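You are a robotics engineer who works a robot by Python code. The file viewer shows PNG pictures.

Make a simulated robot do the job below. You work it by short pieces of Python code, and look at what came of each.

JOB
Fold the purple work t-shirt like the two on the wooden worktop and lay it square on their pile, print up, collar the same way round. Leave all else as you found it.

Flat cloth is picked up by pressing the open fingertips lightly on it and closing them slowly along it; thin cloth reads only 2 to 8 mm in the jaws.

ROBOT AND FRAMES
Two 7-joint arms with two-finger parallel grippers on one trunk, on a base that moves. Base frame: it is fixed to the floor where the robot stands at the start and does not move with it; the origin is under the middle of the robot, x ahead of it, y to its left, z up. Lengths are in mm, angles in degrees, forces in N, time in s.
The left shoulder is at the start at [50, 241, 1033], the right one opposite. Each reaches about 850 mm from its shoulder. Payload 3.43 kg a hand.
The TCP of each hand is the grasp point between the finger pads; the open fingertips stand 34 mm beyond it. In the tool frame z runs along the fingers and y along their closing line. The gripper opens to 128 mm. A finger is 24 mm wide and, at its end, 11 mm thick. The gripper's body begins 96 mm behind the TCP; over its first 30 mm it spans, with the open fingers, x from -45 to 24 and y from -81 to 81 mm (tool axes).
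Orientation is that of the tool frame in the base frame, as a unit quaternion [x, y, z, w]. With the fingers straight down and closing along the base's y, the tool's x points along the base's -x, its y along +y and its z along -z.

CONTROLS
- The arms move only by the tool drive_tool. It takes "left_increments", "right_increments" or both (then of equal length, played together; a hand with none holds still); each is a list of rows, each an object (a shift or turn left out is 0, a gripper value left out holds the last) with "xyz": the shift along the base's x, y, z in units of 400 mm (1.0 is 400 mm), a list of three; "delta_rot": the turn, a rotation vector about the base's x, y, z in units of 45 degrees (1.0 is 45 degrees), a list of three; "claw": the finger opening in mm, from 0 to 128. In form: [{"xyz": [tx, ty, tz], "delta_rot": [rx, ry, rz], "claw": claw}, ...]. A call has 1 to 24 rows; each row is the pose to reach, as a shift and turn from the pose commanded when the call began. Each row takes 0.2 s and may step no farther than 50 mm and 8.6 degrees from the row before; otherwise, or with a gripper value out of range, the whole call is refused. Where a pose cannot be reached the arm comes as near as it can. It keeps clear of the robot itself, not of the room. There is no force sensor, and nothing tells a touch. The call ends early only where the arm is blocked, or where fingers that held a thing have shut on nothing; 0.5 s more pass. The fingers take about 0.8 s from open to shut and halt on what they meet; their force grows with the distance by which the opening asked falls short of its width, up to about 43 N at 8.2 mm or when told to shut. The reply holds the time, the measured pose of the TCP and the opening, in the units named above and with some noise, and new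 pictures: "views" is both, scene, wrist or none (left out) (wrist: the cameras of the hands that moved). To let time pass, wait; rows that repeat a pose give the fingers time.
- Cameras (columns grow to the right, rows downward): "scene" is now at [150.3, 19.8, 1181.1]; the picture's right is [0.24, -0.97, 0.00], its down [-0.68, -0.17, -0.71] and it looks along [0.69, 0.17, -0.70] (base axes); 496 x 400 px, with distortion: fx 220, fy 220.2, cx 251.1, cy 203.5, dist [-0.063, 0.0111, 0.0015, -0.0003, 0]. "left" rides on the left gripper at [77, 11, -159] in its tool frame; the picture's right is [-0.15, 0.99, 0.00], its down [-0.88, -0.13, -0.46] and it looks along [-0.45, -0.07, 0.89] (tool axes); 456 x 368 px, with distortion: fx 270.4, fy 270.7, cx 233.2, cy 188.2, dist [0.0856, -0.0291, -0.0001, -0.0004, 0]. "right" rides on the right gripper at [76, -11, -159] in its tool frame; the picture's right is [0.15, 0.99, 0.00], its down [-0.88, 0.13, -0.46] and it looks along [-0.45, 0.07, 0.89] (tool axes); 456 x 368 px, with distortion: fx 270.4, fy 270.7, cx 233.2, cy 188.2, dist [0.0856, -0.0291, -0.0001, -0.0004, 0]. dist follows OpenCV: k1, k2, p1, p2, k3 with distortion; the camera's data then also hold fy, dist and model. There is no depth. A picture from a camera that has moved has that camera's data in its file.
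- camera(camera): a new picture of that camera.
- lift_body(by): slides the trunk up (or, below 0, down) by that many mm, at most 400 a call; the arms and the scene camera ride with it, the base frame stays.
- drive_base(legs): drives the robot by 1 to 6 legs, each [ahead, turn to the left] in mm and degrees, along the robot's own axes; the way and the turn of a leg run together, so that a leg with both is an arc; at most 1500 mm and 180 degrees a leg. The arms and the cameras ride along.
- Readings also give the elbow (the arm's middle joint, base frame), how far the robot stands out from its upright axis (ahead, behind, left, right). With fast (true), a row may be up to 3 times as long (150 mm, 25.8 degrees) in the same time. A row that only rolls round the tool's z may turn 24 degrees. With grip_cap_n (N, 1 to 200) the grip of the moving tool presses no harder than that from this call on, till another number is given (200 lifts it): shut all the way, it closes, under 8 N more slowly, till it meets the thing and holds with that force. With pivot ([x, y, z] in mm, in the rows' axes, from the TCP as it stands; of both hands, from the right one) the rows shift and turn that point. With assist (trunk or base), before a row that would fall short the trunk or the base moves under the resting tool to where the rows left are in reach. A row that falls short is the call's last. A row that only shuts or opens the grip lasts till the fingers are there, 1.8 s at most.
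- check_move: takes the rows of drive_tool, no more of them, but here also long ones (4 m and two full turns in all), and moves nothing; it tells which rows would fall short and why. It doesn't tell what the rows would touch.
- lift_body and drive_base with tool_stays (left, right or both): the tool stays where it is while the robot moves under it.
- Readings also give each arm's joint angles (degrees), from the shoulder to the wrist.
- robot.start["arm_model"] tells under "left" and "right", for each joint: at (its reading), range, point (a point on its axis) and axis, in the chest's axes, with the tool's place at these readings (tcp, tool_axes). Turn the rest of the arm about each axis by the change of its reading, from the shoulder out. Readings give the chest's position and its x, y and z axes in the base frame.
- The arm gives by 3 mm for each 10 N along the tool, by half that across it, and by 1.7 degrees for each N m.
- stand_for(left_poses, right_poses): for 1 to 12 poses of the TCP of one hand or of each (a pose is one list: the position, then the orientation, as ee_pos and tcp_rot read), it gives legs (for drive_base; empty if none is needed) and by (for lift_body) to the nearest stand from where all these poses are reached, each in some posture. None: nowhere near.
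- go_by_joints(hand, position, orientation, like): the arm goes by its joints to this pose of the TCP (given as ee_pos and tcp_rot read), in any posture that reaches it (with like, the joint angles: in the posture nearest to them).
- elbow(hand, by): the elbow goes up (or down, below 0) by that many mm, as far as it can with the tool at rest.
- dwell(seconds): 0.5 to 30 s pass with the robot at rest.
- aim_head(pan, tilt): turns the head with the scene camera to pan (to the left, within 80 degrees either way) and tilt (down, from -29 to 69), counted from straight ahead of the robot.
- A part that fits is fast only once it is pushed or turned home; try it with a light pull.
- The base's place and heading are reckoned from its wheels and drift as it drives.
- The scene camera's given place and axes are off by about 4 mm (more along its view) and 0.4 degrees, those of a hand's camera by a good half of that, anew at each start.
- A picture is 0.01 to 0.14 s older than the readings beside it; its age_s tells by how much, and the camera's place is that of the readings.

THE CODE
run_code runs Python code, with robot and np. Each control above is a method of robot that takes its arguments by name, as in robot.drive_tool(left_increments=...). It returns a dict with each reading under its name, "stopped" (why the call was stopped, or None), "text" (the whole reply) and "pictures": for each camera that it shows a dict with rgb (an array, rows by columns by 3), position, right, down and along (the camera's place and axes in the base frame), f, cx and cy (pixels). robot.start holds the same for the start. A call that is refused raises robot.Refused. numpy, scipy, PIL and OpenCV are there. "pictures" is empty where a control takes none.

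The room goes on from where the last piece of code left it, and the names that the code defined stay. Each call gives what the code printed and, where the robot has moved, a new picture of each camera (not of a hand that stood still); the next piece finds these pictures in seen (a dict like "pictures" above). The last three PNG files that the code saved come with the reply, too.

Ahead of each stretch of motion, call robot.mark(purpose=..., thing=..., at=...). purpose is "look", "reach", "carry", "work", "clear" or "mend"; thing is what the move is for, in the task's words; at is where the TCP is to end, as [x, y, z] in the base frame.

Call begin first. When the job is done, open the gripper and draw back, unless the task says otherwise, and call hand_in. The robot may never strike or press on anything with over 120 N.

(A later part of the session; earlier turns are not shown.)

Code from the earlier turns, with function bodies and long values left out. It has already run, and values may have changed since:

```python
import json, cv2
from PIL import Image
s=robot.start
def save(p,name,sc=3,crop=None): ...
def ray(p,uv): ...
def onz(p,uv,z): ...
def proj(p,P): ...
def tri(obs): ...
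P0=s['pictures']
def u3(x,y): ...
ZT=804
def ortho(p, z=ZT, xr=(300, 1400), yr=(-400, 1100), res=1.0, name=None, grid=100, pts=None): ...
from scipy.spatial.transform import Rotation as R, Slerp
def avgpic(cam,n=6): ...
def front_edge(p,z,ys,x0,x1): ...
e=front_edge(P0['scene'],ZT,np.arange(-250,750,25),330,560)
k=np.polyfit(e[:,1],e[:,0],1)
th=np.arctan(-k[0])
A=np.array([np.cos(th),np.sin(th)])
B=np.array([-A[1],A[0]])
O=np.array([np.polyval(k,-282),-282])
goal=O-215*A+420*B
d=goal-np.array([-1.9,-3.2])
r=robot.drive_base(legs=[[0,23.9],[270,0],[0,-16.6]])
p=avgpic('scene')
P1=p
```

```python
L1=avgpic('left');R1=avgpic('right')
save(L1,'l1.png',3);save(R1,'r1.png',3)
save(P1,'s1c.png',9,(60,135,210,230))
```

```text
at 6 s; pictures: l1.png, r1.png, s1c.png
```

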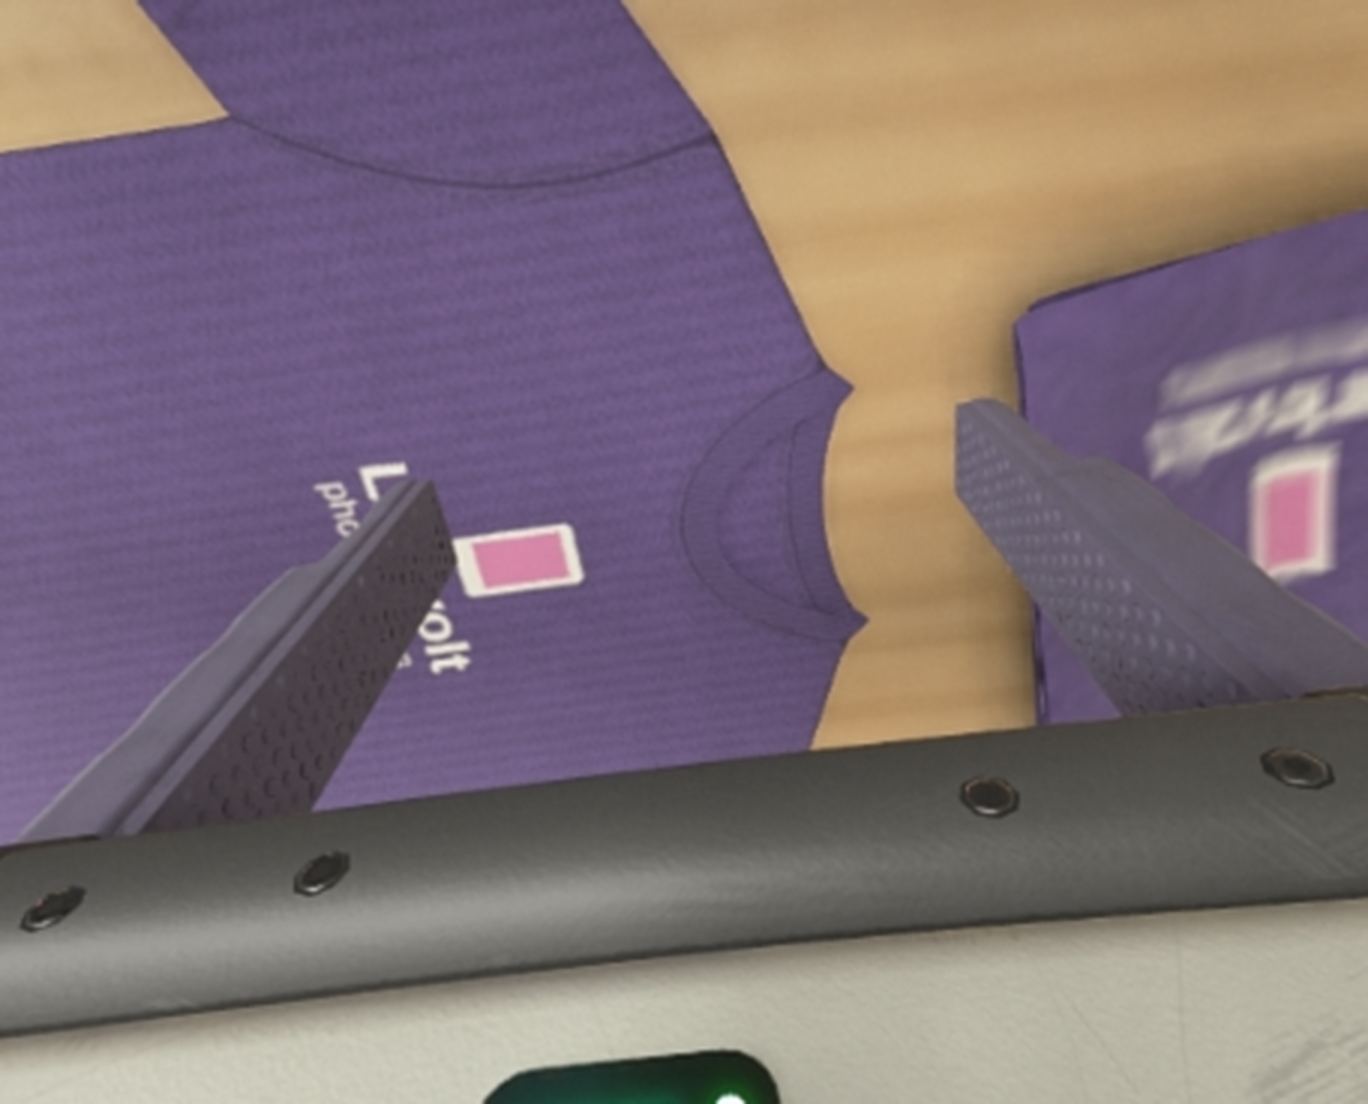

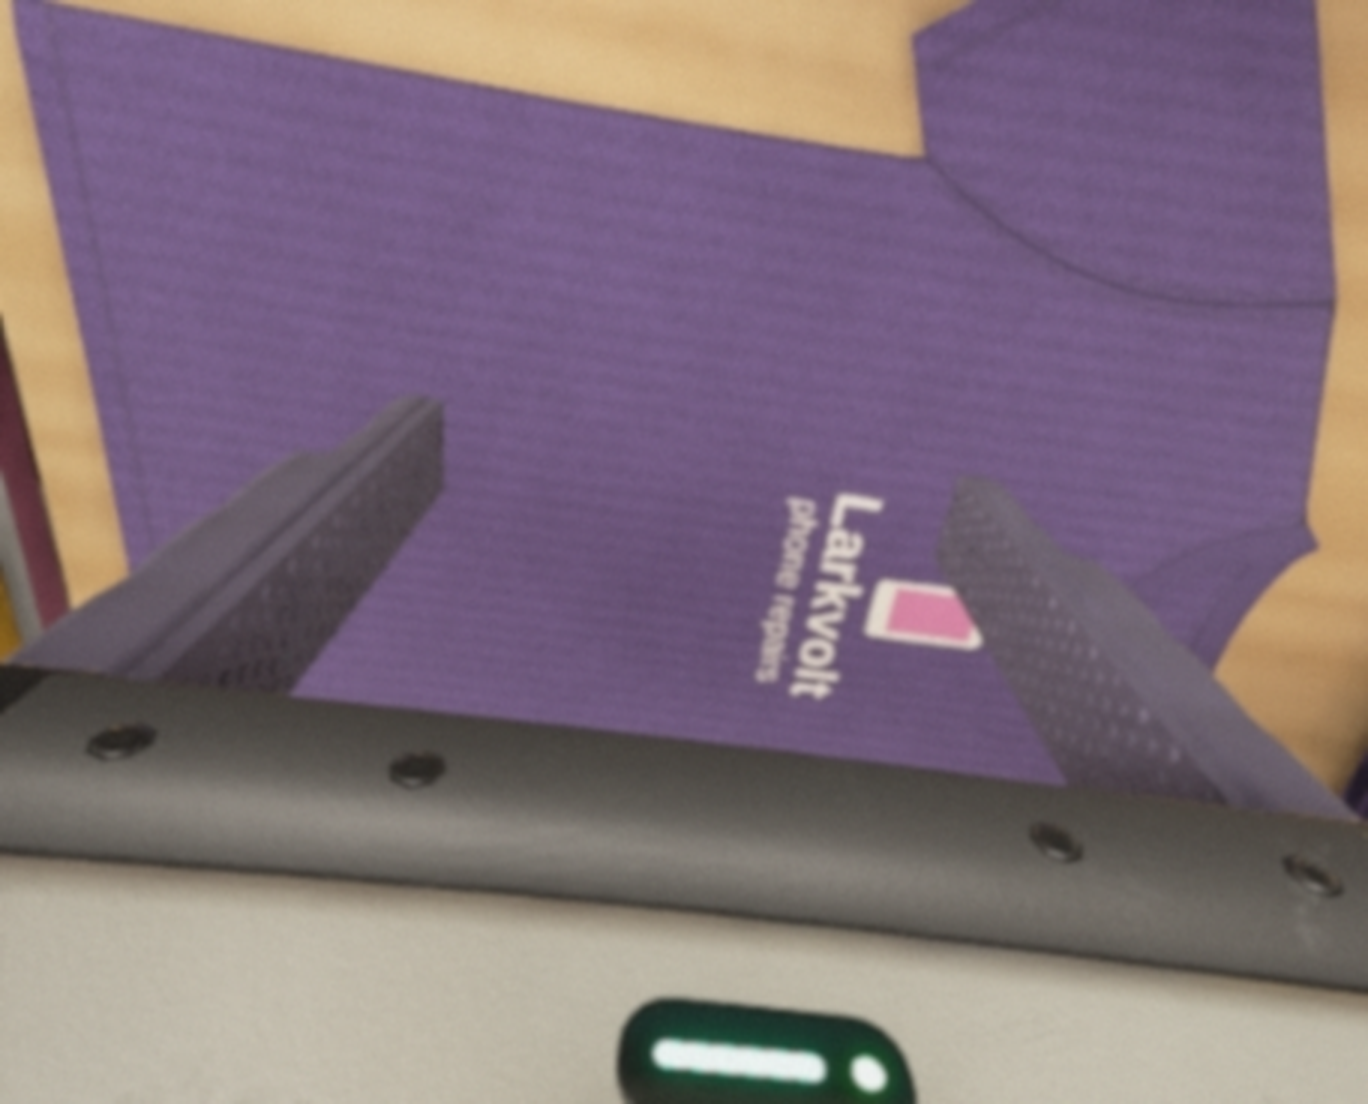

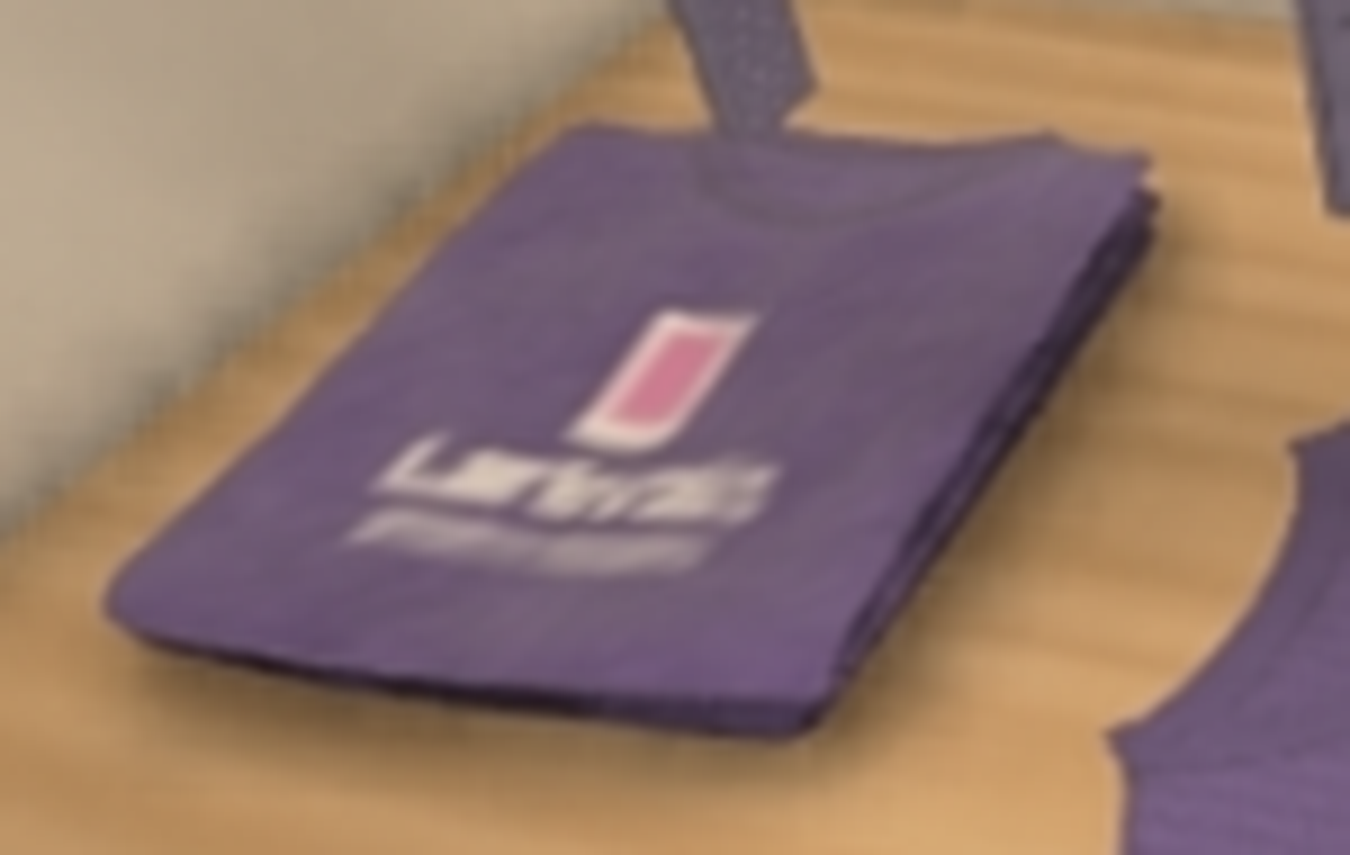

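```python
def c9(x,y): return (60+(x+.5)/9-.5,135+(y+.5)/9-.5)
obs=dict(
 pitN=[(L1,u3(231,116)),(R1,u3(925,158)),(P1,u3(805,890))],
 shN=[(L1,u3(716,134)),(R1,u3(1336,300)),(P1,u3(542,776))],
 neckN=[(L1,u3(854,387)),(R1,u3(1320,546)),(P1,u3(549,650))],
 neckF=[(L1,u3(869,620)),(P1,u3(609,552))],
 Lcorner=[(L1,u3(360,466)),(R1,u3(837,493)),(P1,u3(819,702))],
 slN1=[(R1,u3(912,37)),(P1,u3(820,959))],
 pNR=[(L1,u3(1015,325)),(P1,c9(828,695))],
 phoneTR=[(L1,u3(1272,583)),(P1,c9(762,314))],
 phoneBL=[(L1,u3(1338,447)),(P1,c9(565,438))],
 phoneTL=[(L1,u3(1333,570)),(P1,c9(660,310))],
)
for n,o in obs.items():
    print(n,tri(o), tri(o[:2])[0])
ortho(P1,z=832,xr=(560,1100),yr=(500,1000),res=.5,name='o1.png',grid=50)
ortho(L1,z=832,xr=(560,1100),yr=(500,1000),res=.5,name='o2.png',grid=50)
ortho(P0['scene'],z=832,xr=(560,1100),yr=(500,1000),res=.5,name='o3.png',grid=50)
```

```text
pitN (array([591.9, 180.8, 803.5]), [array([-0.3,  0.8]), array([0.5, 0.2]), array([-0.1,  0.6])]) [591.2 180.5 801.3]
shN (array([601.2, 410.5, 804.3]), [array([-0.9,  1.5]), array([2.4, 1.5]), array([0.1, 1.6])]) [599.6 412.  796. ]
neckN (array([725.4, 486.9, 802.1]), [array([-0.9,  0.8]), array([1.1, 1.2]), array([-0.3,  1. ])]) [725.5 489.5 795.9]
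neckF (array([876.4, 506.4, 806.4]), [array([-0.6,  0.9]), array([-0.5,  0.4])]) [876.4 506.4 806.4]
Lcorner (array([763.3, 208.3, 805.5]), [array([ 2.7, -0.9]), array([5.6, 0.5]), array([5. , 0.5])]) [767.2 200.5 799. ]
slN1 (array([550.1, 155.7, 806. ]), [array([0.7, 0.5]), array([0.4, 0.4])]) [550.1 155.7 806. ]
pNR (array([687.8, 558.7, 835.2]), [array([-1. ,  0.9]), array([-0.7,  0.2])]) [687.8 558.7 835.2]
phoneTR (array([839.2, 719.8, 837.4]), [array([-4. ,  2.5]), array([-2.1,  0.4])]) [839.2 719.8 837.4]
phoneBL (array([754.9, 731.2, 838.8]), [array([-1.3,  0.8]), array([-0.6,  0.1])]) [754.9 731.2 838.8]
phoneTL (array([824.9, 748.5, 843.3]), [array([-1.2,  0.7]), array([-0.6,  0.1])]) [824.9 748.5 843.3]
at 6 s; pictures: o1.png, o2.png, o3.png
```

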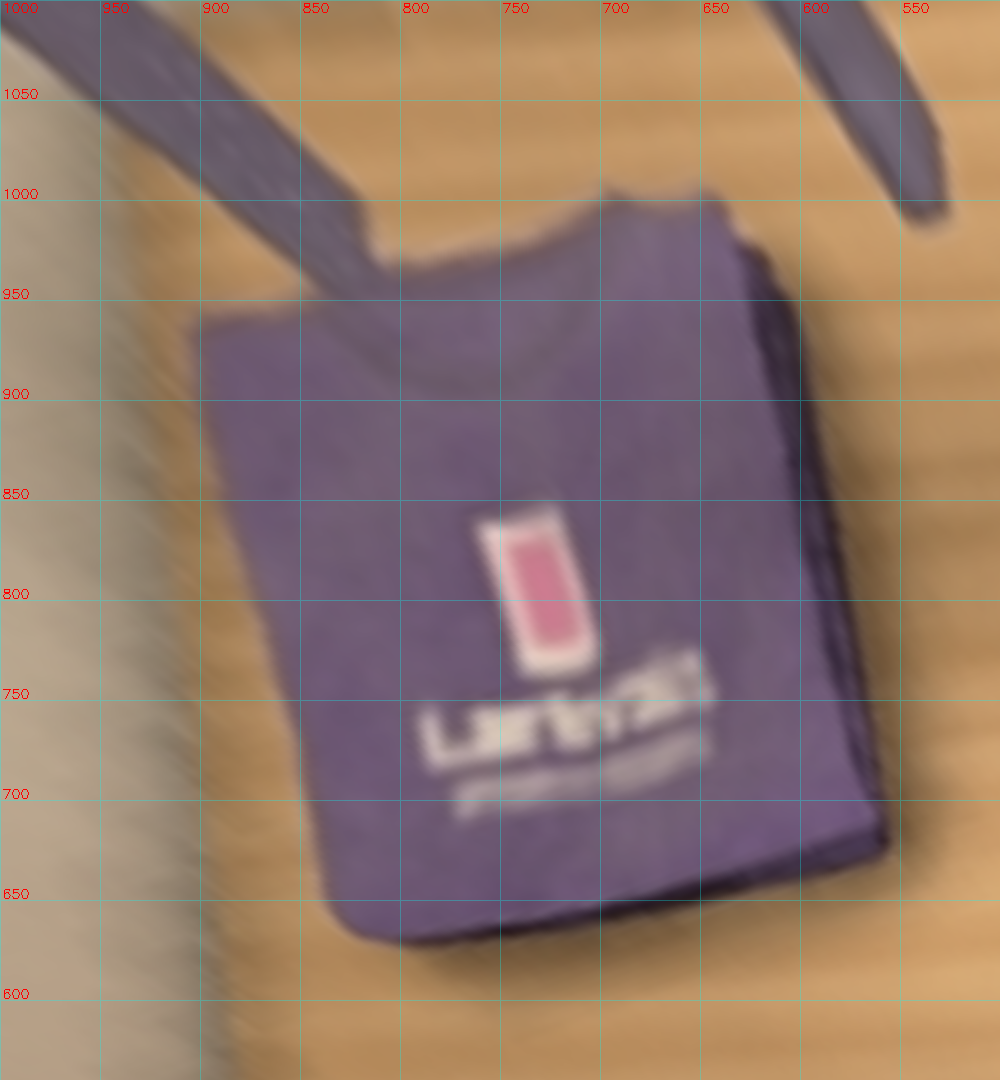

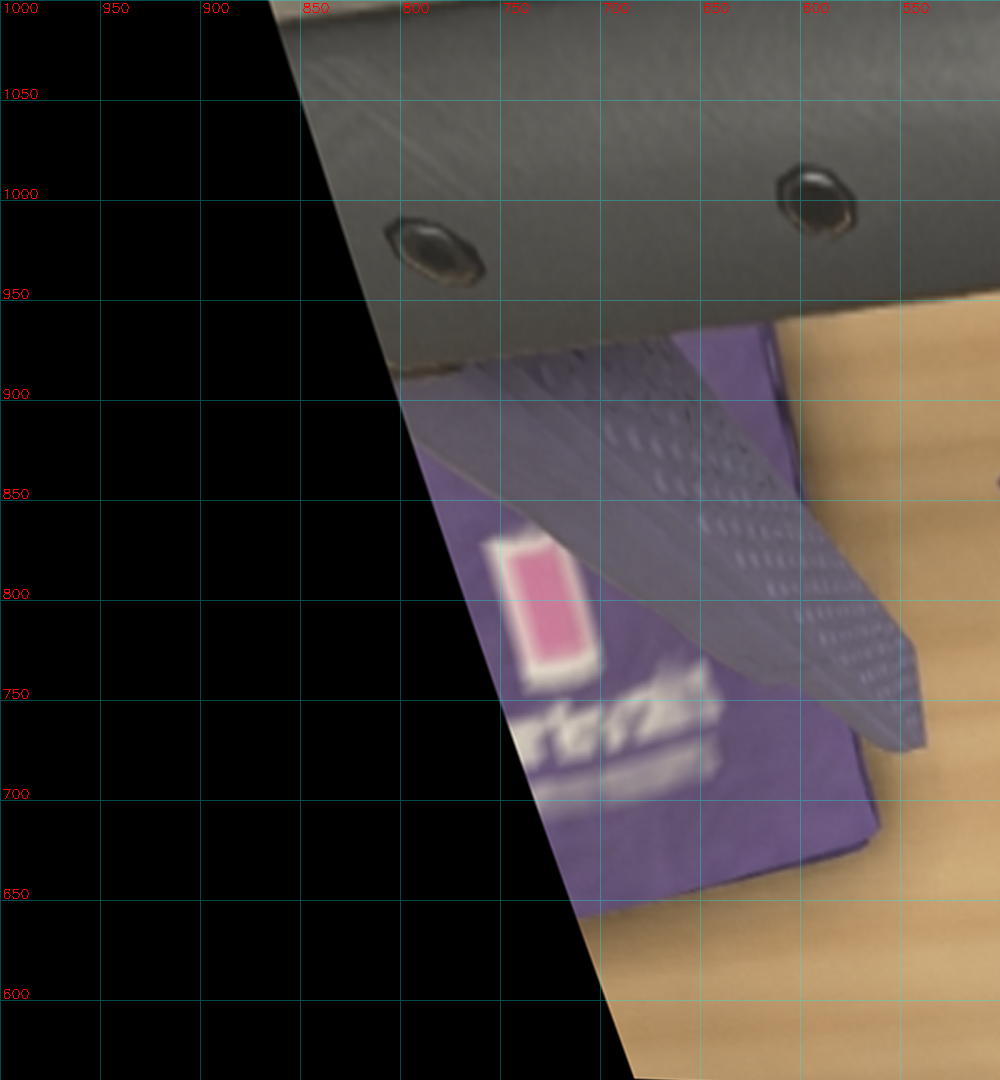

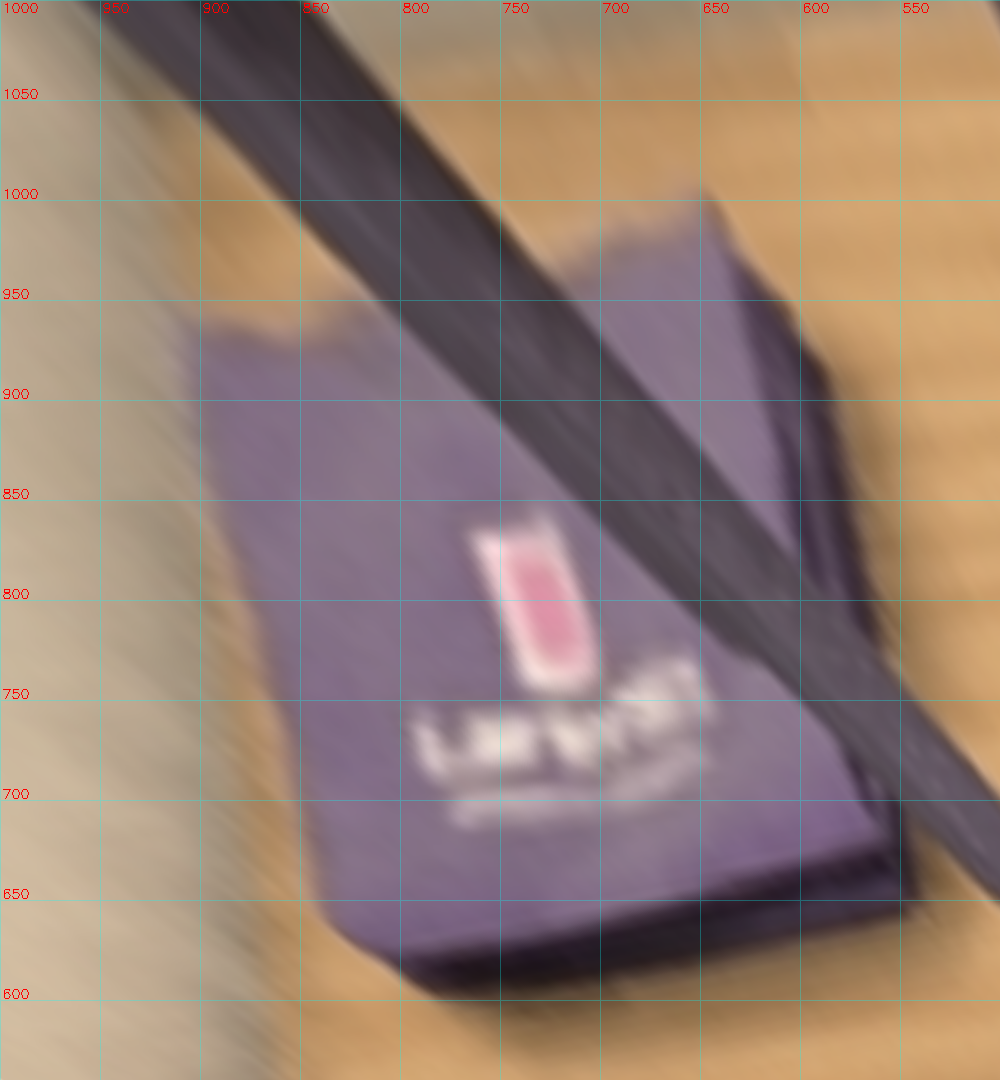

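```python
ZT=802
def setframe(o,deg):
    global O,A,B,TH
    TH=deg;t=np.radians(deg);O=np.array([o[0],o[1],0.]);A=np.array([np.cos(t),np.sin(t),0]);B=np.array([-A[1],A[0],0])
def W(a,b,z): return O+a*A+b*B+np.array([0,0,z])
def T(P):
    P=np.atleast_2d(P);d=P-O
    return np.stack([d@A,d@B,P[:,2]],1)
def ort(p,z=None,ar=(-50,800),br=(-50,1250),res=1.0,name=None,grid=100,pts=None,lines=None):
    z=ZT if z is None else z
    xs=np.arange(ar[1],ar[0],-res); ys=np.arange(br[1],br[0],-res)
    X,Y=np.meshgrid(xs,ys,indexing='ij')
    Pw=O+X.reshape(-1,1)*A+Y.reshape(-1,1)*B+np.array([0,0,z])
    uv=proj(p,Pw).astype(np.float32)
    im=cv2.remap(p['rgb'],uv[:,0].reshape(X.shape),uv[:,1].reshape(X.shape),cv2.INTER_CUBIC)
    if name:
        g=im.copy()
        px=lambda q:(int(round((br[1]-q[1])/res)),int(round((ar[1]-q[0])/res)))
        if grid:
            ov=g.copy()
            xa=range(int(np.ceil(ar[0]/grid)*grid),ar[1]+1,grid);ya=range(int(np.ceil(br[0]/grid)*grid),br[1]+1,grid)
            for x in xa: cv2.line(ov,px((x,br[0])),px((x,br[1])),(0,255,255),1)
            for y in ya: cv2.line(ov,px((ar[0],y)),px((ar[1],y)),(0,255,255),1)
            g=cv2.addWeighted(ov,.25,g,.75,0)
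            for x in xa: cv2.putText(g,str(x),(2,px((x,0))[1]-2),0,.45,(255,0,0),1)
            for y in ya: cv2.putText(g,str(y),(px((0,y))[0]+2,12),0,.45,(255,0,0),1)
        if pts is not None:
            for q in pts: cv2.circle(g,px(q),4,(0,255,0),1)
        if lines is not None:
            for l in lines: cv2.polylines(g,[np.array([px(q) for q in l],np.int32)],False,(0,255,0),1)
        Image.fromarray(g).save(name)
    return im
setframe((515,-282),7.3)
for n,uv in dict(hemN=(1417,1019),pitN=(805,890),slN1=(820,959),slN2=(587,1043),shN=(542,776),neckN=(549,650),neckF=(609,552),shF=(699,494),slF2=(807,438),slF1=(895,482),pitF=(879,503),tab1=(0,857),tab2=(1080,1195)).items():
    print(n,T(onz(P1,u3(*uv),ZT+2)).round())
print('L',T(onz(L1,[u3(231,116),u3(716,134),u3(854,387),u3(869,620)],ZT)).round())
print('R',T(onz(R1,[u3(925,158),u3(1336,300),u3(1320,546),u3(14,0),u3(128,560)],ZT)).round())
ort(P1,z=804,name='o1.png');ort(L1,z=800,name='o2.png');ort(R1,z=800,name='o3.png');
AM=s['arm_model']
def fk(side,q):
    m=AM[side];Rm=np.eye(3);t=np.zeros(3);pts=[];axs=[]
    for i in range(7):
        p=np.array(m['point'][i]);ax=np.array(m['axis'][i]);ax=ax/np.linalg.norm(ax)
        pts.append(Rm@p+t);axs.append(Rm@ax)
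        Ri=R.from_rotvec(ax*np.radians(q[i]-m['at'][i])).as_matrix()
        t=Rm@(p-Ri@p)+t;Rm=Rm@Ri
    return Rm@np.array(m['tcp'])+t, Rm@np.array(m['tool_axes']).T, np.array(pts),np.array(axs)
print(fk('left',r['left_joint angles'])[:3])
```

```text
hemN [[138.  35. 804.]]
pitN [[136. 449. 804.]]
slN1 [[ 92. 431. 804.]]
slN2 [[  7. 565. 804.]]
shN [[178. 678. 804.]]
neckN [[309. 736. 804.]]
neckF [[463. 737. 804.]]
shF [[598. 670. 804.]]
slF2 [[767. 562. 804.]]
slF1 [[684. 431. 804.]]
pitF [[632. 447. 804.]]
tab1 [[1.000e+00 1.069e+03 8.040e+02]]
tab2 [[ -1. 266. 804.]]
L [[134. 449. 802.]
 [172. 678. 802.]
 [305. 738. 802.]
 [460. 738. 802.]]
R [[135. 449. 802.]
 [172. 673. 802.]
 [304. 733. 802.]
 [137.  36. 802.]
 [414.  34. 802.]]
(array([464.64979737, 241.04412806, -34.81178649]), array([[-1.00000014e+00, -3.70084995e-03, -8.19888656e-04],
       [-3.70176062e-03,  9.99999986e-01, -3.16139547e-04],
       [ 8.17818336e-04, -3.17784983e-04, -1.00000086e+00]]), array([[ 50.        , 176.7       ,   0.        ],
       [ 50.        , 241.1       ,   0.        ],
       [102.52748167, 303.16368937,  45.30223098],
       [239.10742997, 433.96102547, 153.47355153],
       [318.99323229, 381.34807996, 175.39423932],
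       [464.83647507, 241.10632636, 201.18840691],
       [464.76289346, 241.13844574, 146.1883746 ]]))
at 6 s; pictures: o1.png, o2.png, o3.png
```

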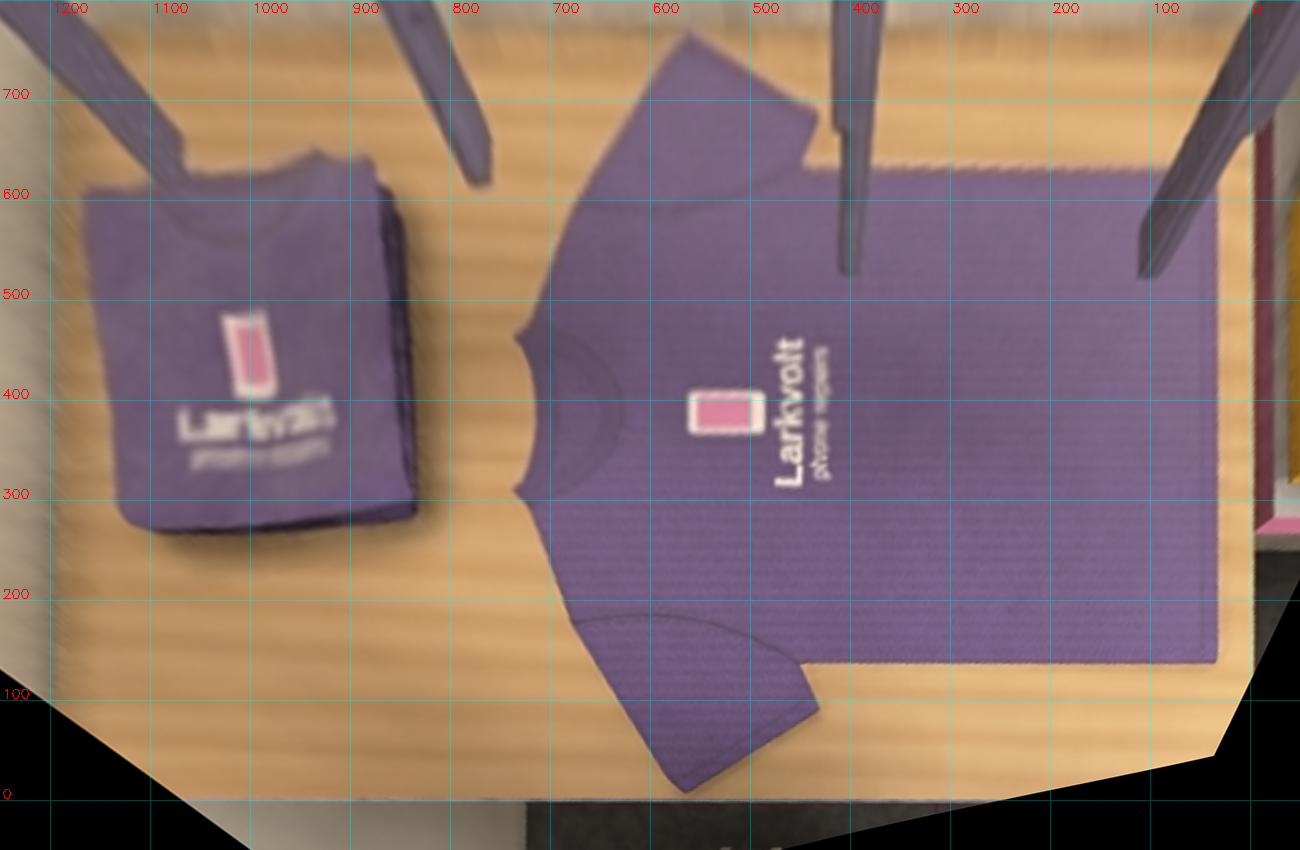

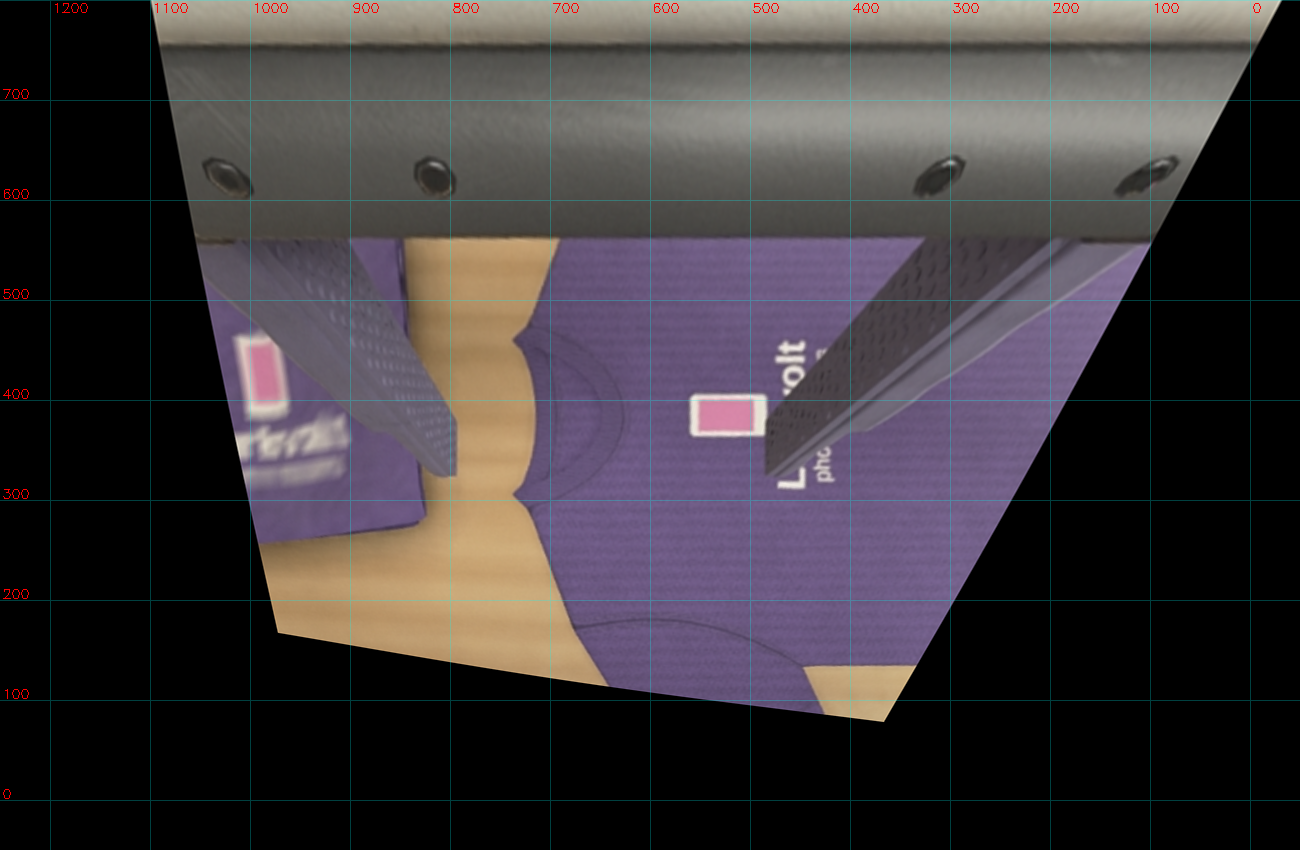

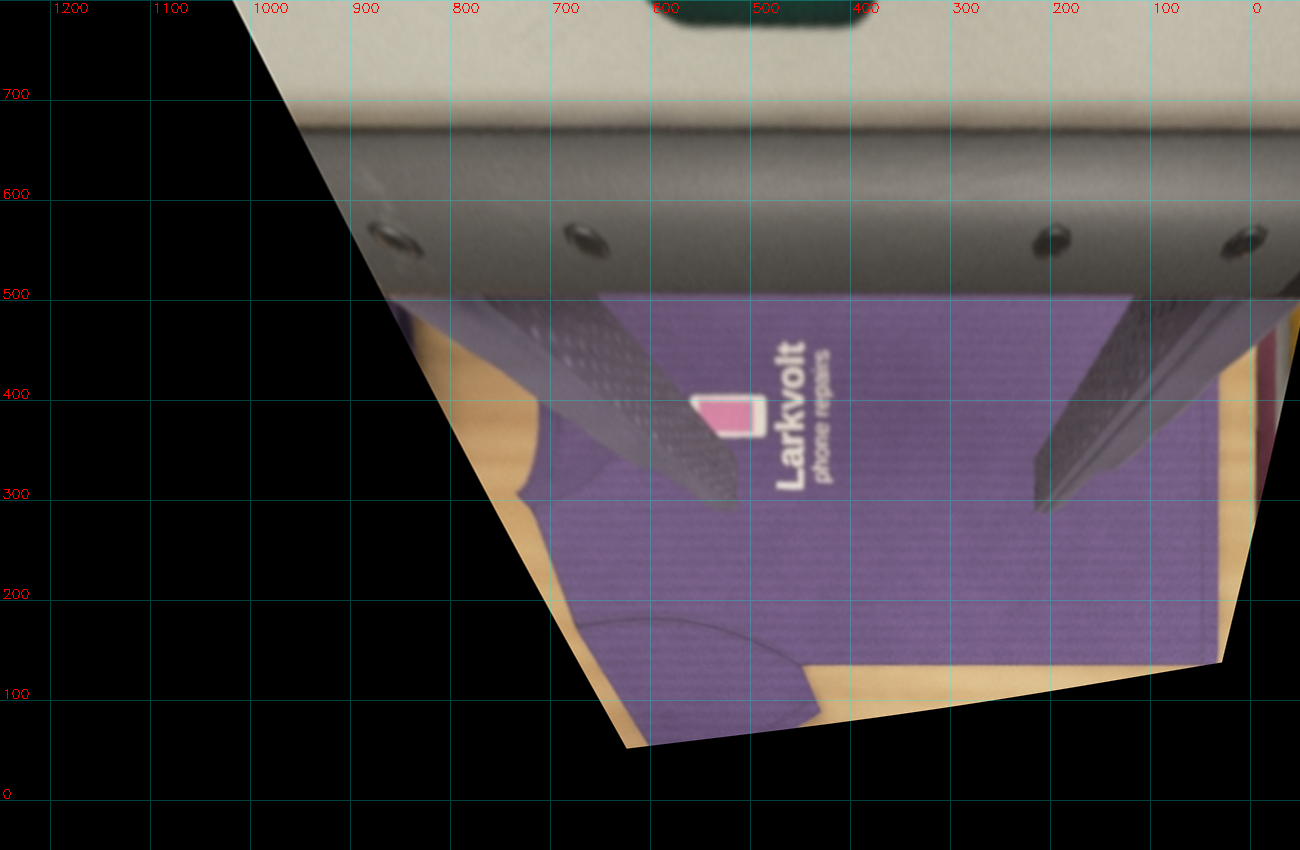

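```python
from scipy.interpolate import PchipInterpolator
Z=np.array([0,0,1.])
def ori(yaw,tilt=0,tdir=0):
    # fingers down, tool x (camera side) at heading yaw in the table frame; then fingers tipped by tilt toward heading tdir
    x=np.cos(np.radians(yaw))*A+np.sin(np.radians(yaw))*B;z=-Z;y=np.cross(z,x)
    R0=R.from_matrix(np.stack([x,y,z],1))
    d=np.cos(np.radians(tdir))*A+np.sin(np.radians(tdir))*B
    return R.from_rotvec(np.cross(-Z,d)*np.radians(tilt))*R0
def tip(a,b,h,yaw,tilt=0,tdir=0):
    o=ori(yaw,tilt,tdir)
    return (W(a,b,ZT+h)-34*o.apply([0,0,1]),o)
CMD={};LAST={'r':r}
def sync(r,sides=('left','right')):
    for sd in sides: CMD[sd]=(np.array(r[sd+'_ee_pos'],float),R.from_quat(r[sd+'_tcp_rot']))
sync(r)
def rows_of(sd,poses,claws=None,start=None):
    p0,o0=start or CMD[sd];out=[]
    for i,(p,o) in enumerate(poses):
        row={'xyz':((p-p0)/400).tolist(),'delta_rot':(np.degrees((o*o0.inv()).as_rotvec())/45).tolist()}
        if claws is not None and claws[i] is not None: row['claw']=float(claws[i])
        out.append(row)
    return out
def state(sd):
    p,o=CMD[sd];return T(p+34*o.apply([0,0,1]))[0]-[0,0,ZT]
def show(r):
    print('t',r['time_s'],'stopped',r['stopped'],'chest z',r['chest position'][2])
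    for sd in ('left','right'):
        p=np.array(r[sd+'_ee_pos']);o=R.from_quat(r[sd+'_tcp_rot'])
        print(sd,'tip',(T(p+34*o.apply([0,0,1]))[0]-[0,0,ZT]).round(1),'cmd',state(sd).round(1),'rot err',np.degrees((o*CMD[sd][1].inv()).magnitude()).round(1),'grip',r[sd+'_grip_width'],'q',r[sd+'_joint angles'],'elbow',T(np.array(r[sd+'_elbow']))[0].round())
def go(left=None,right=None,lc=None,rc=None,quiet=False,**kw):
    n=len(left or right)
    for i in range(0,n,24):
        a={}
        if left: a['left_increments']=rows_of('left',left[i:i+24],lc[i:i+24] if lc is not None else None)
        if right: a['right_increments']=rows_of('right',right[i:i+24],rc[i:i+24] if rc is not None else None)
        r=robot.drive_tool(**a,**kw);LAST['r']=r
        if left: CMD['left']=left[i:i+24][-1]
        if right: CMD['right']=right[i:i+24][-1]
        if r['stopped']:
            print(r['text']);break
    if not quiet: show(r)
    return r
def check(left=None,right=None):
    a={}
    if left: a['left_increments']=rows_of('left',left)
    if right: a['right_increments']=rows_of('right',right)
    c=robot.check_move(**a);print(c['text']);return c
def spline(way,n,ts=None,ease=0.6):
    # way: rows of (a,b,h,yaw,tilt,tdir); n rows after the first
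    way=np.array(way,float)
    if ts is None:
        d=np.maximum(np.linalg.norm(np.diff(way[:,:3],axis=0),axis=1),5*np.abs(np.diff(way[:,3:5],axis=0)).max(1))
        ts=np.r_[0,np.cumsum(d)];ts=ts/ts[-1]
    f=PchipInterpolator(ts,way,axis=0)
    u=np.arange(1,n+1)/n;u=(1-ease)*u+ease*(0.5-0.5*np.cos(np.pi*u))
    return f(u)
def poses(ws): return [tip(*w) for w in ws]
def steps(sd,ps):
    ps=[CMD[sd]]+list(ps)
    return max(np.linalg.norm(ps[i+1][0]-ps[i][0]) for i in range(len(ps)-1)),max(np.degrees((ps[i+1][1]*ps[i][1].inv()).magnitude()) for i in range(len(ps)-1))
print(state('left'),state('right'),T(np.array(r['chest position'])))
bl,br_=672,58
seq=[(244,60,0),(244,0,0),(320,140,5),(420,280,20),(260,130,25),(110,8,30),(80,60,20),(390,60,0),(390,0,0),(280,140,0),(150,260,0),(280,130,0),(400,8,-10)]
check([tip(a,bl,h,270,t) for a,h,t in seq],[tip(a,br_,h,90,t) for a,h,t in seq])
```

```text
[251.09426997 658.93152808 262.400068  ] [220.32002449 352.05875477 254.7       ] [[-214.74901446  420.19289712 1133.7       ]]
left hand would fall short: row 6, 7, 8 (row 6: joint 4 at its end (1 is at the shoulder); short by 99.0 mm and 2.0 degrees; the last pose is in reach with the trunk moved by -50.0 mm; with assist the robot looks for a place from which the rows are in reach)
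right hand would fall short: row 6, 7, 13 (row 6: joint 4 at its end (1 is at the shoulder); short by 48.0 mm and 1.0 degrees; no clear posture reaches the last pose from here; it does with the base 100.0 mm ahead and 0.0 to the left; it does with the tool turned by [2.0, -15.0, 0.0] degrees about the base axes; with assist the robot looks for a place from which the rows are in reach)
at 6 s; pictures: scene
```

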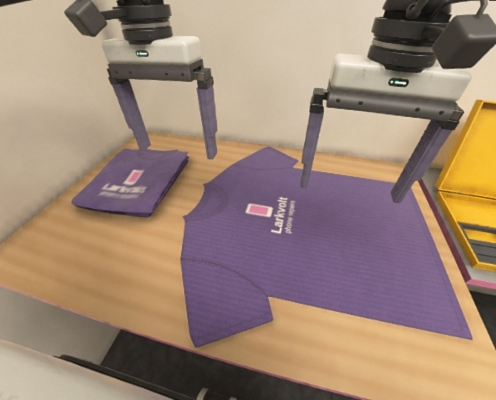

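```python
for q4 in (2,10,20,30,60,90,120,135,144):
    q=list(AM['left']['at']);q[3]=q4
    t,Rm,pts,ax=fk('left',q);print(q4,np.linalg.norm(pts[5]-pts[1]).round())
from scipy.optimize import least_squares
def chest(r): return np.array(r['chest position']),np.array(r['chest axes']).T
def ik(sd,pose,q0,ch,w=0.05):
    c,Rc=ch;p=Rc.T@(pose[0]-c);Ro=Rc.T@pose[1].as_matrix();rg=np.array(AM[sd]['range'])
    q0=np.clip(np.array(q0,float),rg[:,0]+1.01,rg[:,1]-1.01)
    def f(q):
        t,Rm,_,_=fk(sd,q)
        return np.r_[t-p,200*R.from_matrix(Rm@Ro.T).as_rotvec(),w*(q-q0)]
    so=least_squares(f,q0,bounds=(rg[:,0]+1,rg[:,1]-1))
    return so.x,np.linalg.norm(so.fun[:6])
for endA,tl in ((130,0),(130,10),(140,15),(160,20)):
    seq=[(244,60,0),(244,0,0),(320,140,5),(420,280,20),(280,140,20),(endA,8,tl),(endA-15,60,0),(endA+280,60,0),(endA+280,0,0)]
    print(endA,tl)
    check([tip(a,bl,h,270,t) for a,h,t in seq],[tip(a,br_,h,90,t) for a,h,t in seq])
```

```text
2 611.0
10 611.0
20 608.0
30 600.0
60 548.0
90 460.0
120 340.0
135 270.0
144 227.0
130 0
every row is in reach
130 10
every row is in reach
140 15
every row is in reach
160 20
right hand would fall short: row 8, 9 (row 8: the arm is stretched; short by 6.0 mm and 0.0 degrees; no clear posture reaches the last pose from here; it does with the base 100.0 mm ahead and 0.0 to the left; it does with the tool turned by [2.0, -15.0, 0.0] degrees about the base axes; with assist the robot looks for a place from which the rows are in reach)
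at 6 s; pictures: scene
```

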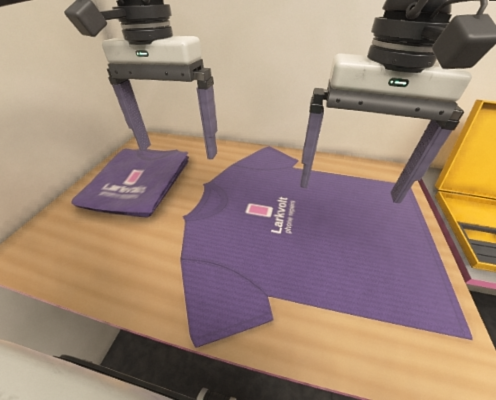

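```python
sl=state('left');sr=state('right')
n=15
wl=spline([[*sl,180,0,0],[244,bl,45,270,0,0]],n,ease=.4)
wr=spline([[*sr,180,0,0],[238,140,170,122,0,0],[244,br_,45,90,0,0]],n,ts=[0,.62,1],ease=.4)
pl,pr=poses(wl),poses(wr);print(steps('left',pl),steps('right',pr))
cl=list(np.linspace(128,50,n+1)[1:])
robot.mark(purpose="reach",thing="purple work t-shirt, near side at shoulder and hem",at=tip(244,bl,0,270)[0].round().tolist())
r=go(pl,pr,cl,cl)
L2=avgpic('left');R2=avgpic('right')
save(L2,'l1.png',3);save(R2,'r1.png',3)
```

```text
(np.float64(17.82735661242916), np.float64(7.363024677635487)) (np.float64(29.27773153813129), np.float64(7.404587690982676))
t 9.4 stopped None chest z 1133.9
left tip [243.9 671.5  45.1] cmd [244. 672.  45.] rot err 0.2 grip 50.0 q [113.6, 47.2, -124.5, 103.5, -77.5, 70.7, -40.5] elbow [  46.  876. 1213.]
right tip [243.1  57.6  44.6] cmd [244.  58.  45.] rot err 0.3 grip 50.0 q [109.6, 61.9, -118.8, 98.7, -82.5, 77.6, -56.8] elbow [ -12.  -87. 1179.]
at 9 s; pictures: scene, right, left, l1.png, r1.png
```

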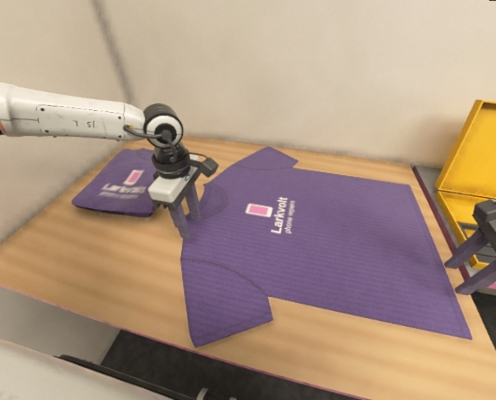

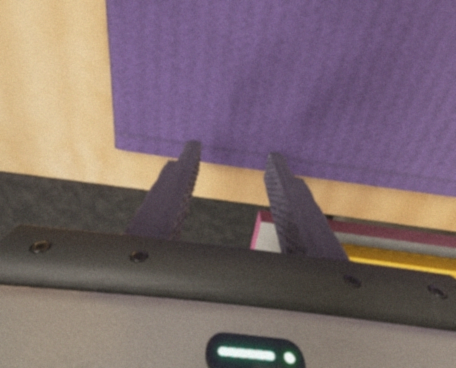

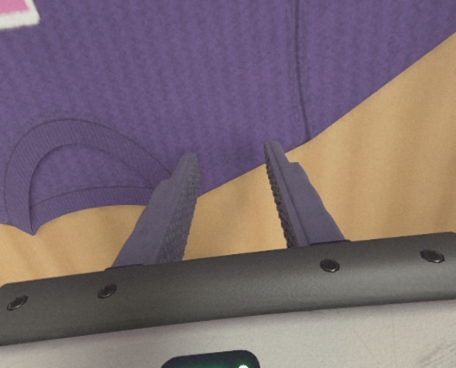

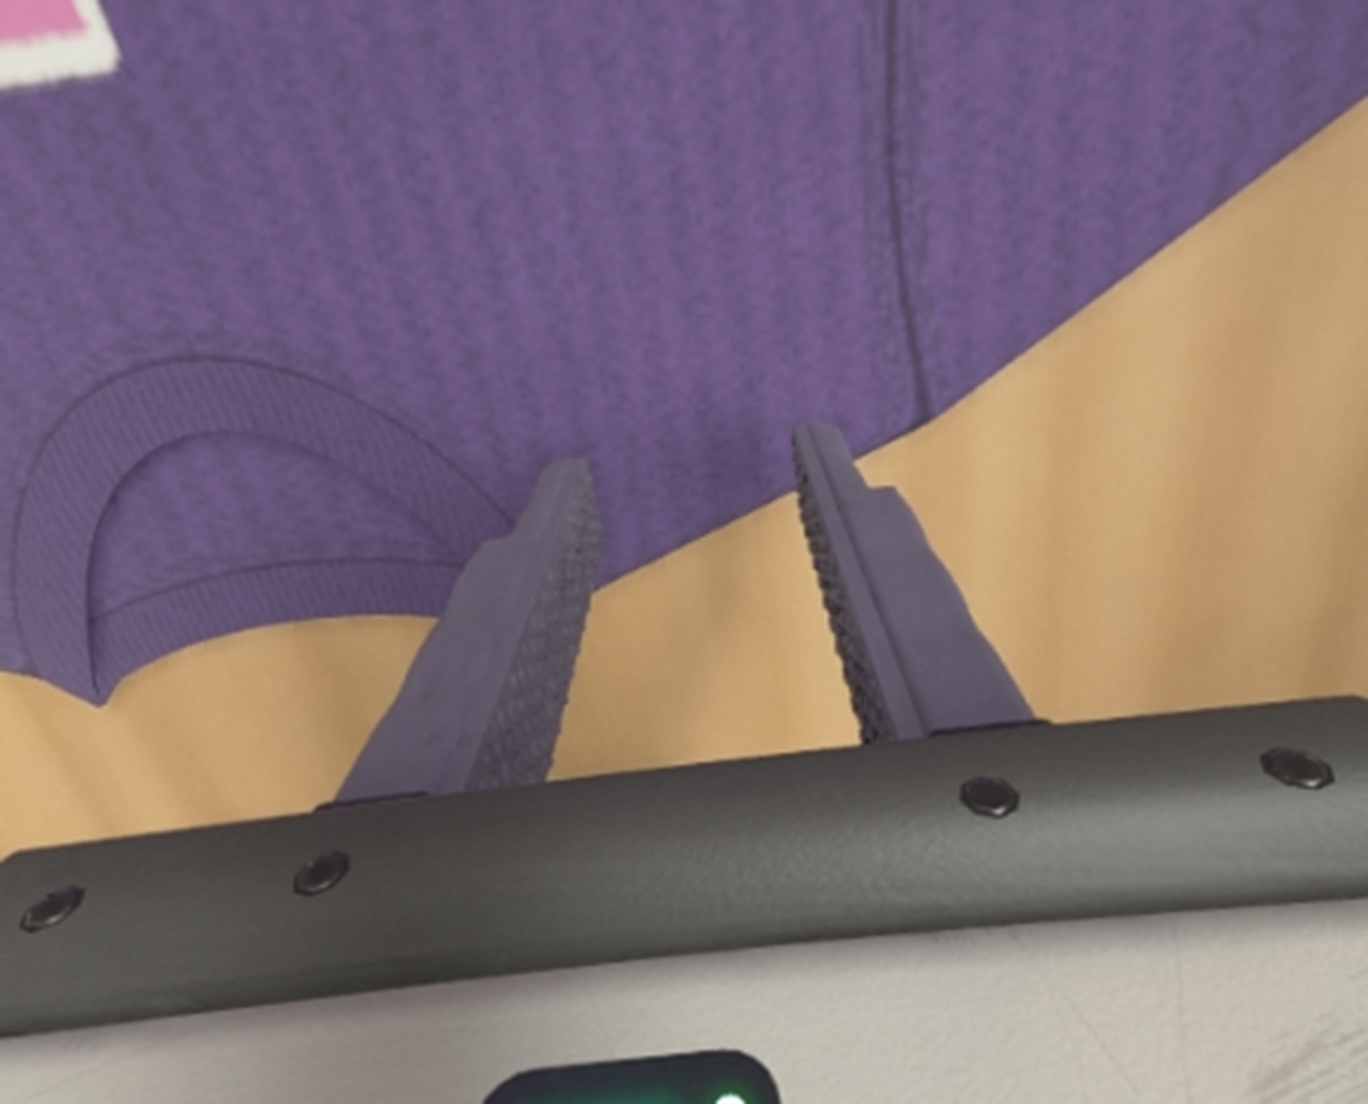

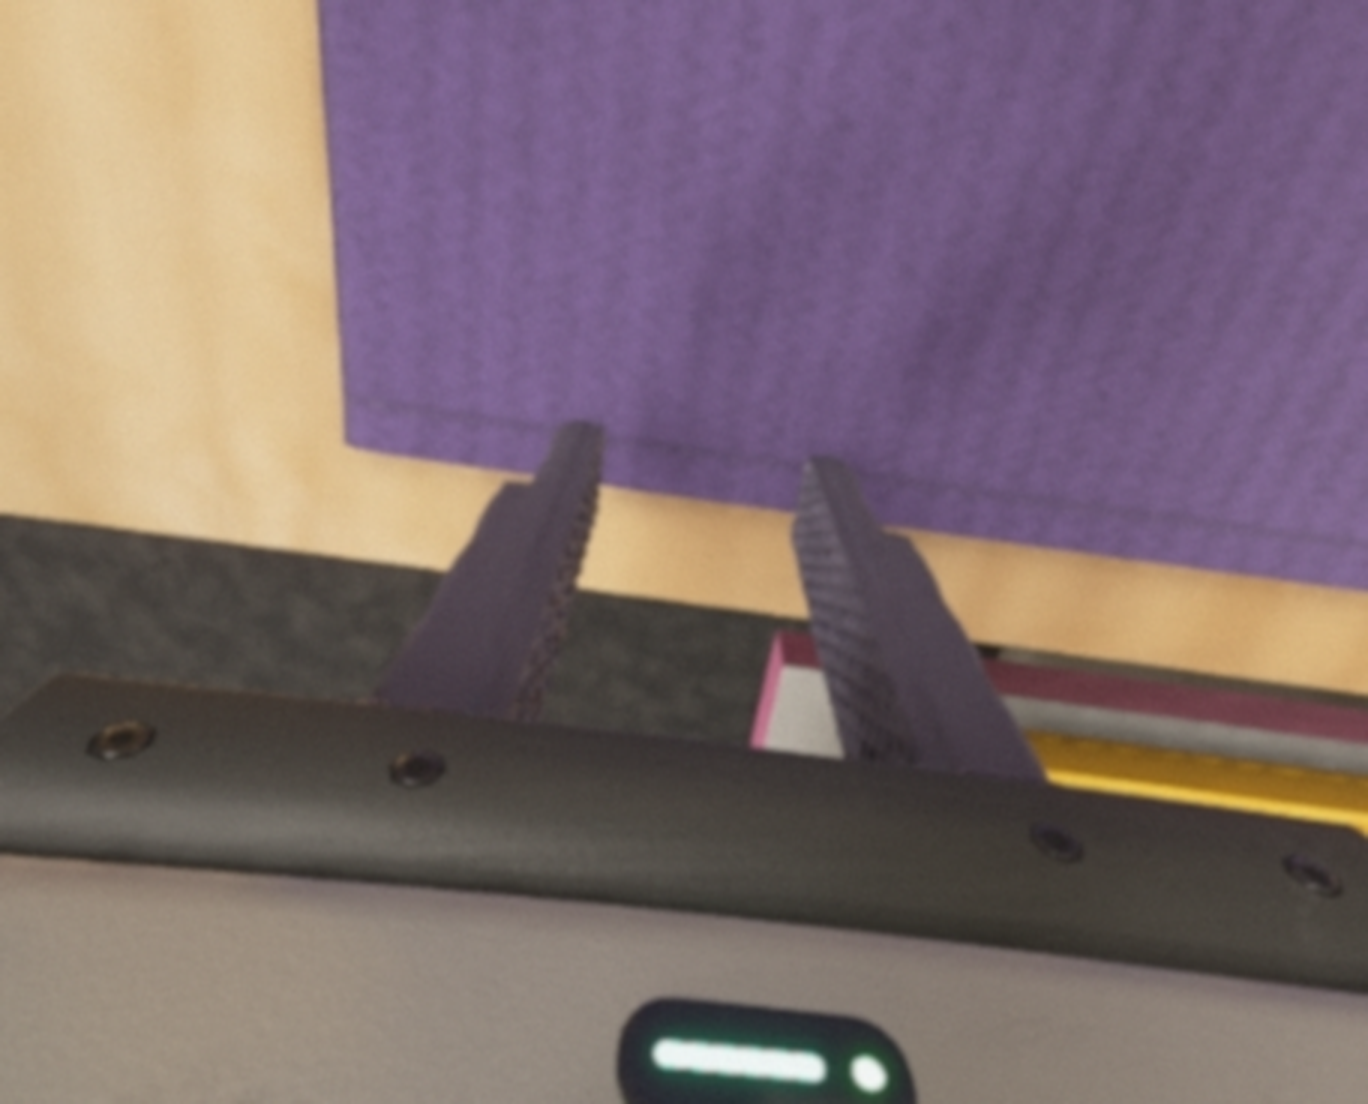

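```python
obs=dict(
 pitN=[('l',L1,u3(231,116)),('r',R1,u3(925,158)),('s',P1,u3(805,890))],
 shN=[('l',L1,u3(716,134)),('l',L2,u3(928,424)),('r',R1,u3(1336,300)),('s',P1,u3(542,776))],
 neckN=[('l',L1,u3(854,387)),('r',R1,u3(1320,546)),('s',P1,u3(549,650))],
 neckF=[('l',L1,u3(869,620)),('l',L2,u3(100,706)),('s',P1,u3(609,552))],
 slN1=[('r',R1,u3(912,37)),('s',P1,u3(820,959))],
 hemN=[('r',R1,u3(14,0)),('r',R2,u3(347,443)),('s',P1,u3(1417,1019))],
 phone=[('l',L1,u3(570,522)),('l',L2,u3(124,70))],
)
for n,o in obs.items(): print(n,tri([(q[1],q[2]) for q in o]))
def corr(p,c):
    M=np.stack([p['right'],p['down'],p['along']],1)
    M2=M@R.from_rotvec(np.radians(c[3:])).as_matrix()
    q=dict(p);q['position']=p['position']+M@c[:3];q['right'],q['down'],q['along']=M2.T
    return q
names=list(obs);X0=np.array([tri([(q[1],q[2]) for q in obs[n]])[0][:2] for n in names])
def f(x):
    c=dict(l=x[1:7],r=x[7:13],s=x[13:19]);res=[]
    for i,n in enumerate(names):
        for k,p,uv in obs[n]:
            res+=list((proj(corr(p,c[k]),[x[19+2*i],x[20+2*i],x[0]])[0]-uv)/0.5)
    for k,sg in (('l',.6),('r',.6),('s',1)):
        res+=list(c[k][:3]/(3*sg))+list(c[k][3:]/(.3*sg))
    return np.array(res)
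so=least_squares(f,np.r_[802,np.zeros(18),X0.ravel()])
cov=np.linalg.inv(so.jac.T@so.jac)
print(so.x[0],np.sqrt(cov[0,0]),so.x[1:19].reshape(3,6).round(2),so.cost)
print(T(np.c_[so.x[19:].reshape(-1,2),np.zeros(len(names))]).round(1))
```

```text
pitN (array([591.9, 180.8, 803.5]), [array([-0.3,  0.8]), array([0.5, 0.2]), array([-0.1,  0.6])])
shN (array([601.7, 411.4, 803. ]), [array([-0.3,  1.9]), array([ 1.3, -1.1]), array([2.1, 1.8]), array([0. , 1.6])])
neckN (array([725.4, 486.9, 802.1]), [array([-0.9,  0.8]), array([1.1, 1.2]), array([-0.3,  1. ])])
neckF (array([876.9, 506.4, 805.9]), [array([-0.7,  1. ]), array([0.4, 0.2]), array([-0.4,  0.4])])
slN1 (array([550.1, 155.7, 806. ]), [array([0.7, 0.5]), array([0.4, 0.4])])
hemN (array([ 646.6, -227.4,  804.8]), [array([-0.3,  0.1]), array([-1.2,  1.3]), array([-1.2, -0.3])])
phone (array([794.9, 323.8, 824. ]), [array([-0.3,  0.4]), array([1.6, 1.2])])
800.7362408864282 1.5823311137458682 [[ 1.55 -0.17  1.54 -0.11  0.03  0.05]
 [ 0.74  1.33 -1.87 -0.07  0.11  0.12]
 [-1.09  2.21  1.05 -0.08 -0.18 -0.12]] 6.438271299299816
[[135.4 451.5   0. ]
 [173.6 679.2   0. ]
 [307.1 739.1   0. ]
 [461.6 739.4   0. ]
 [ 89.8 432.3   0. ]
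 [137.5  36.1   0. ]
 [365.7 562.7   0. ]]
at 9 s; pictures: none, as the robot has not moved
```

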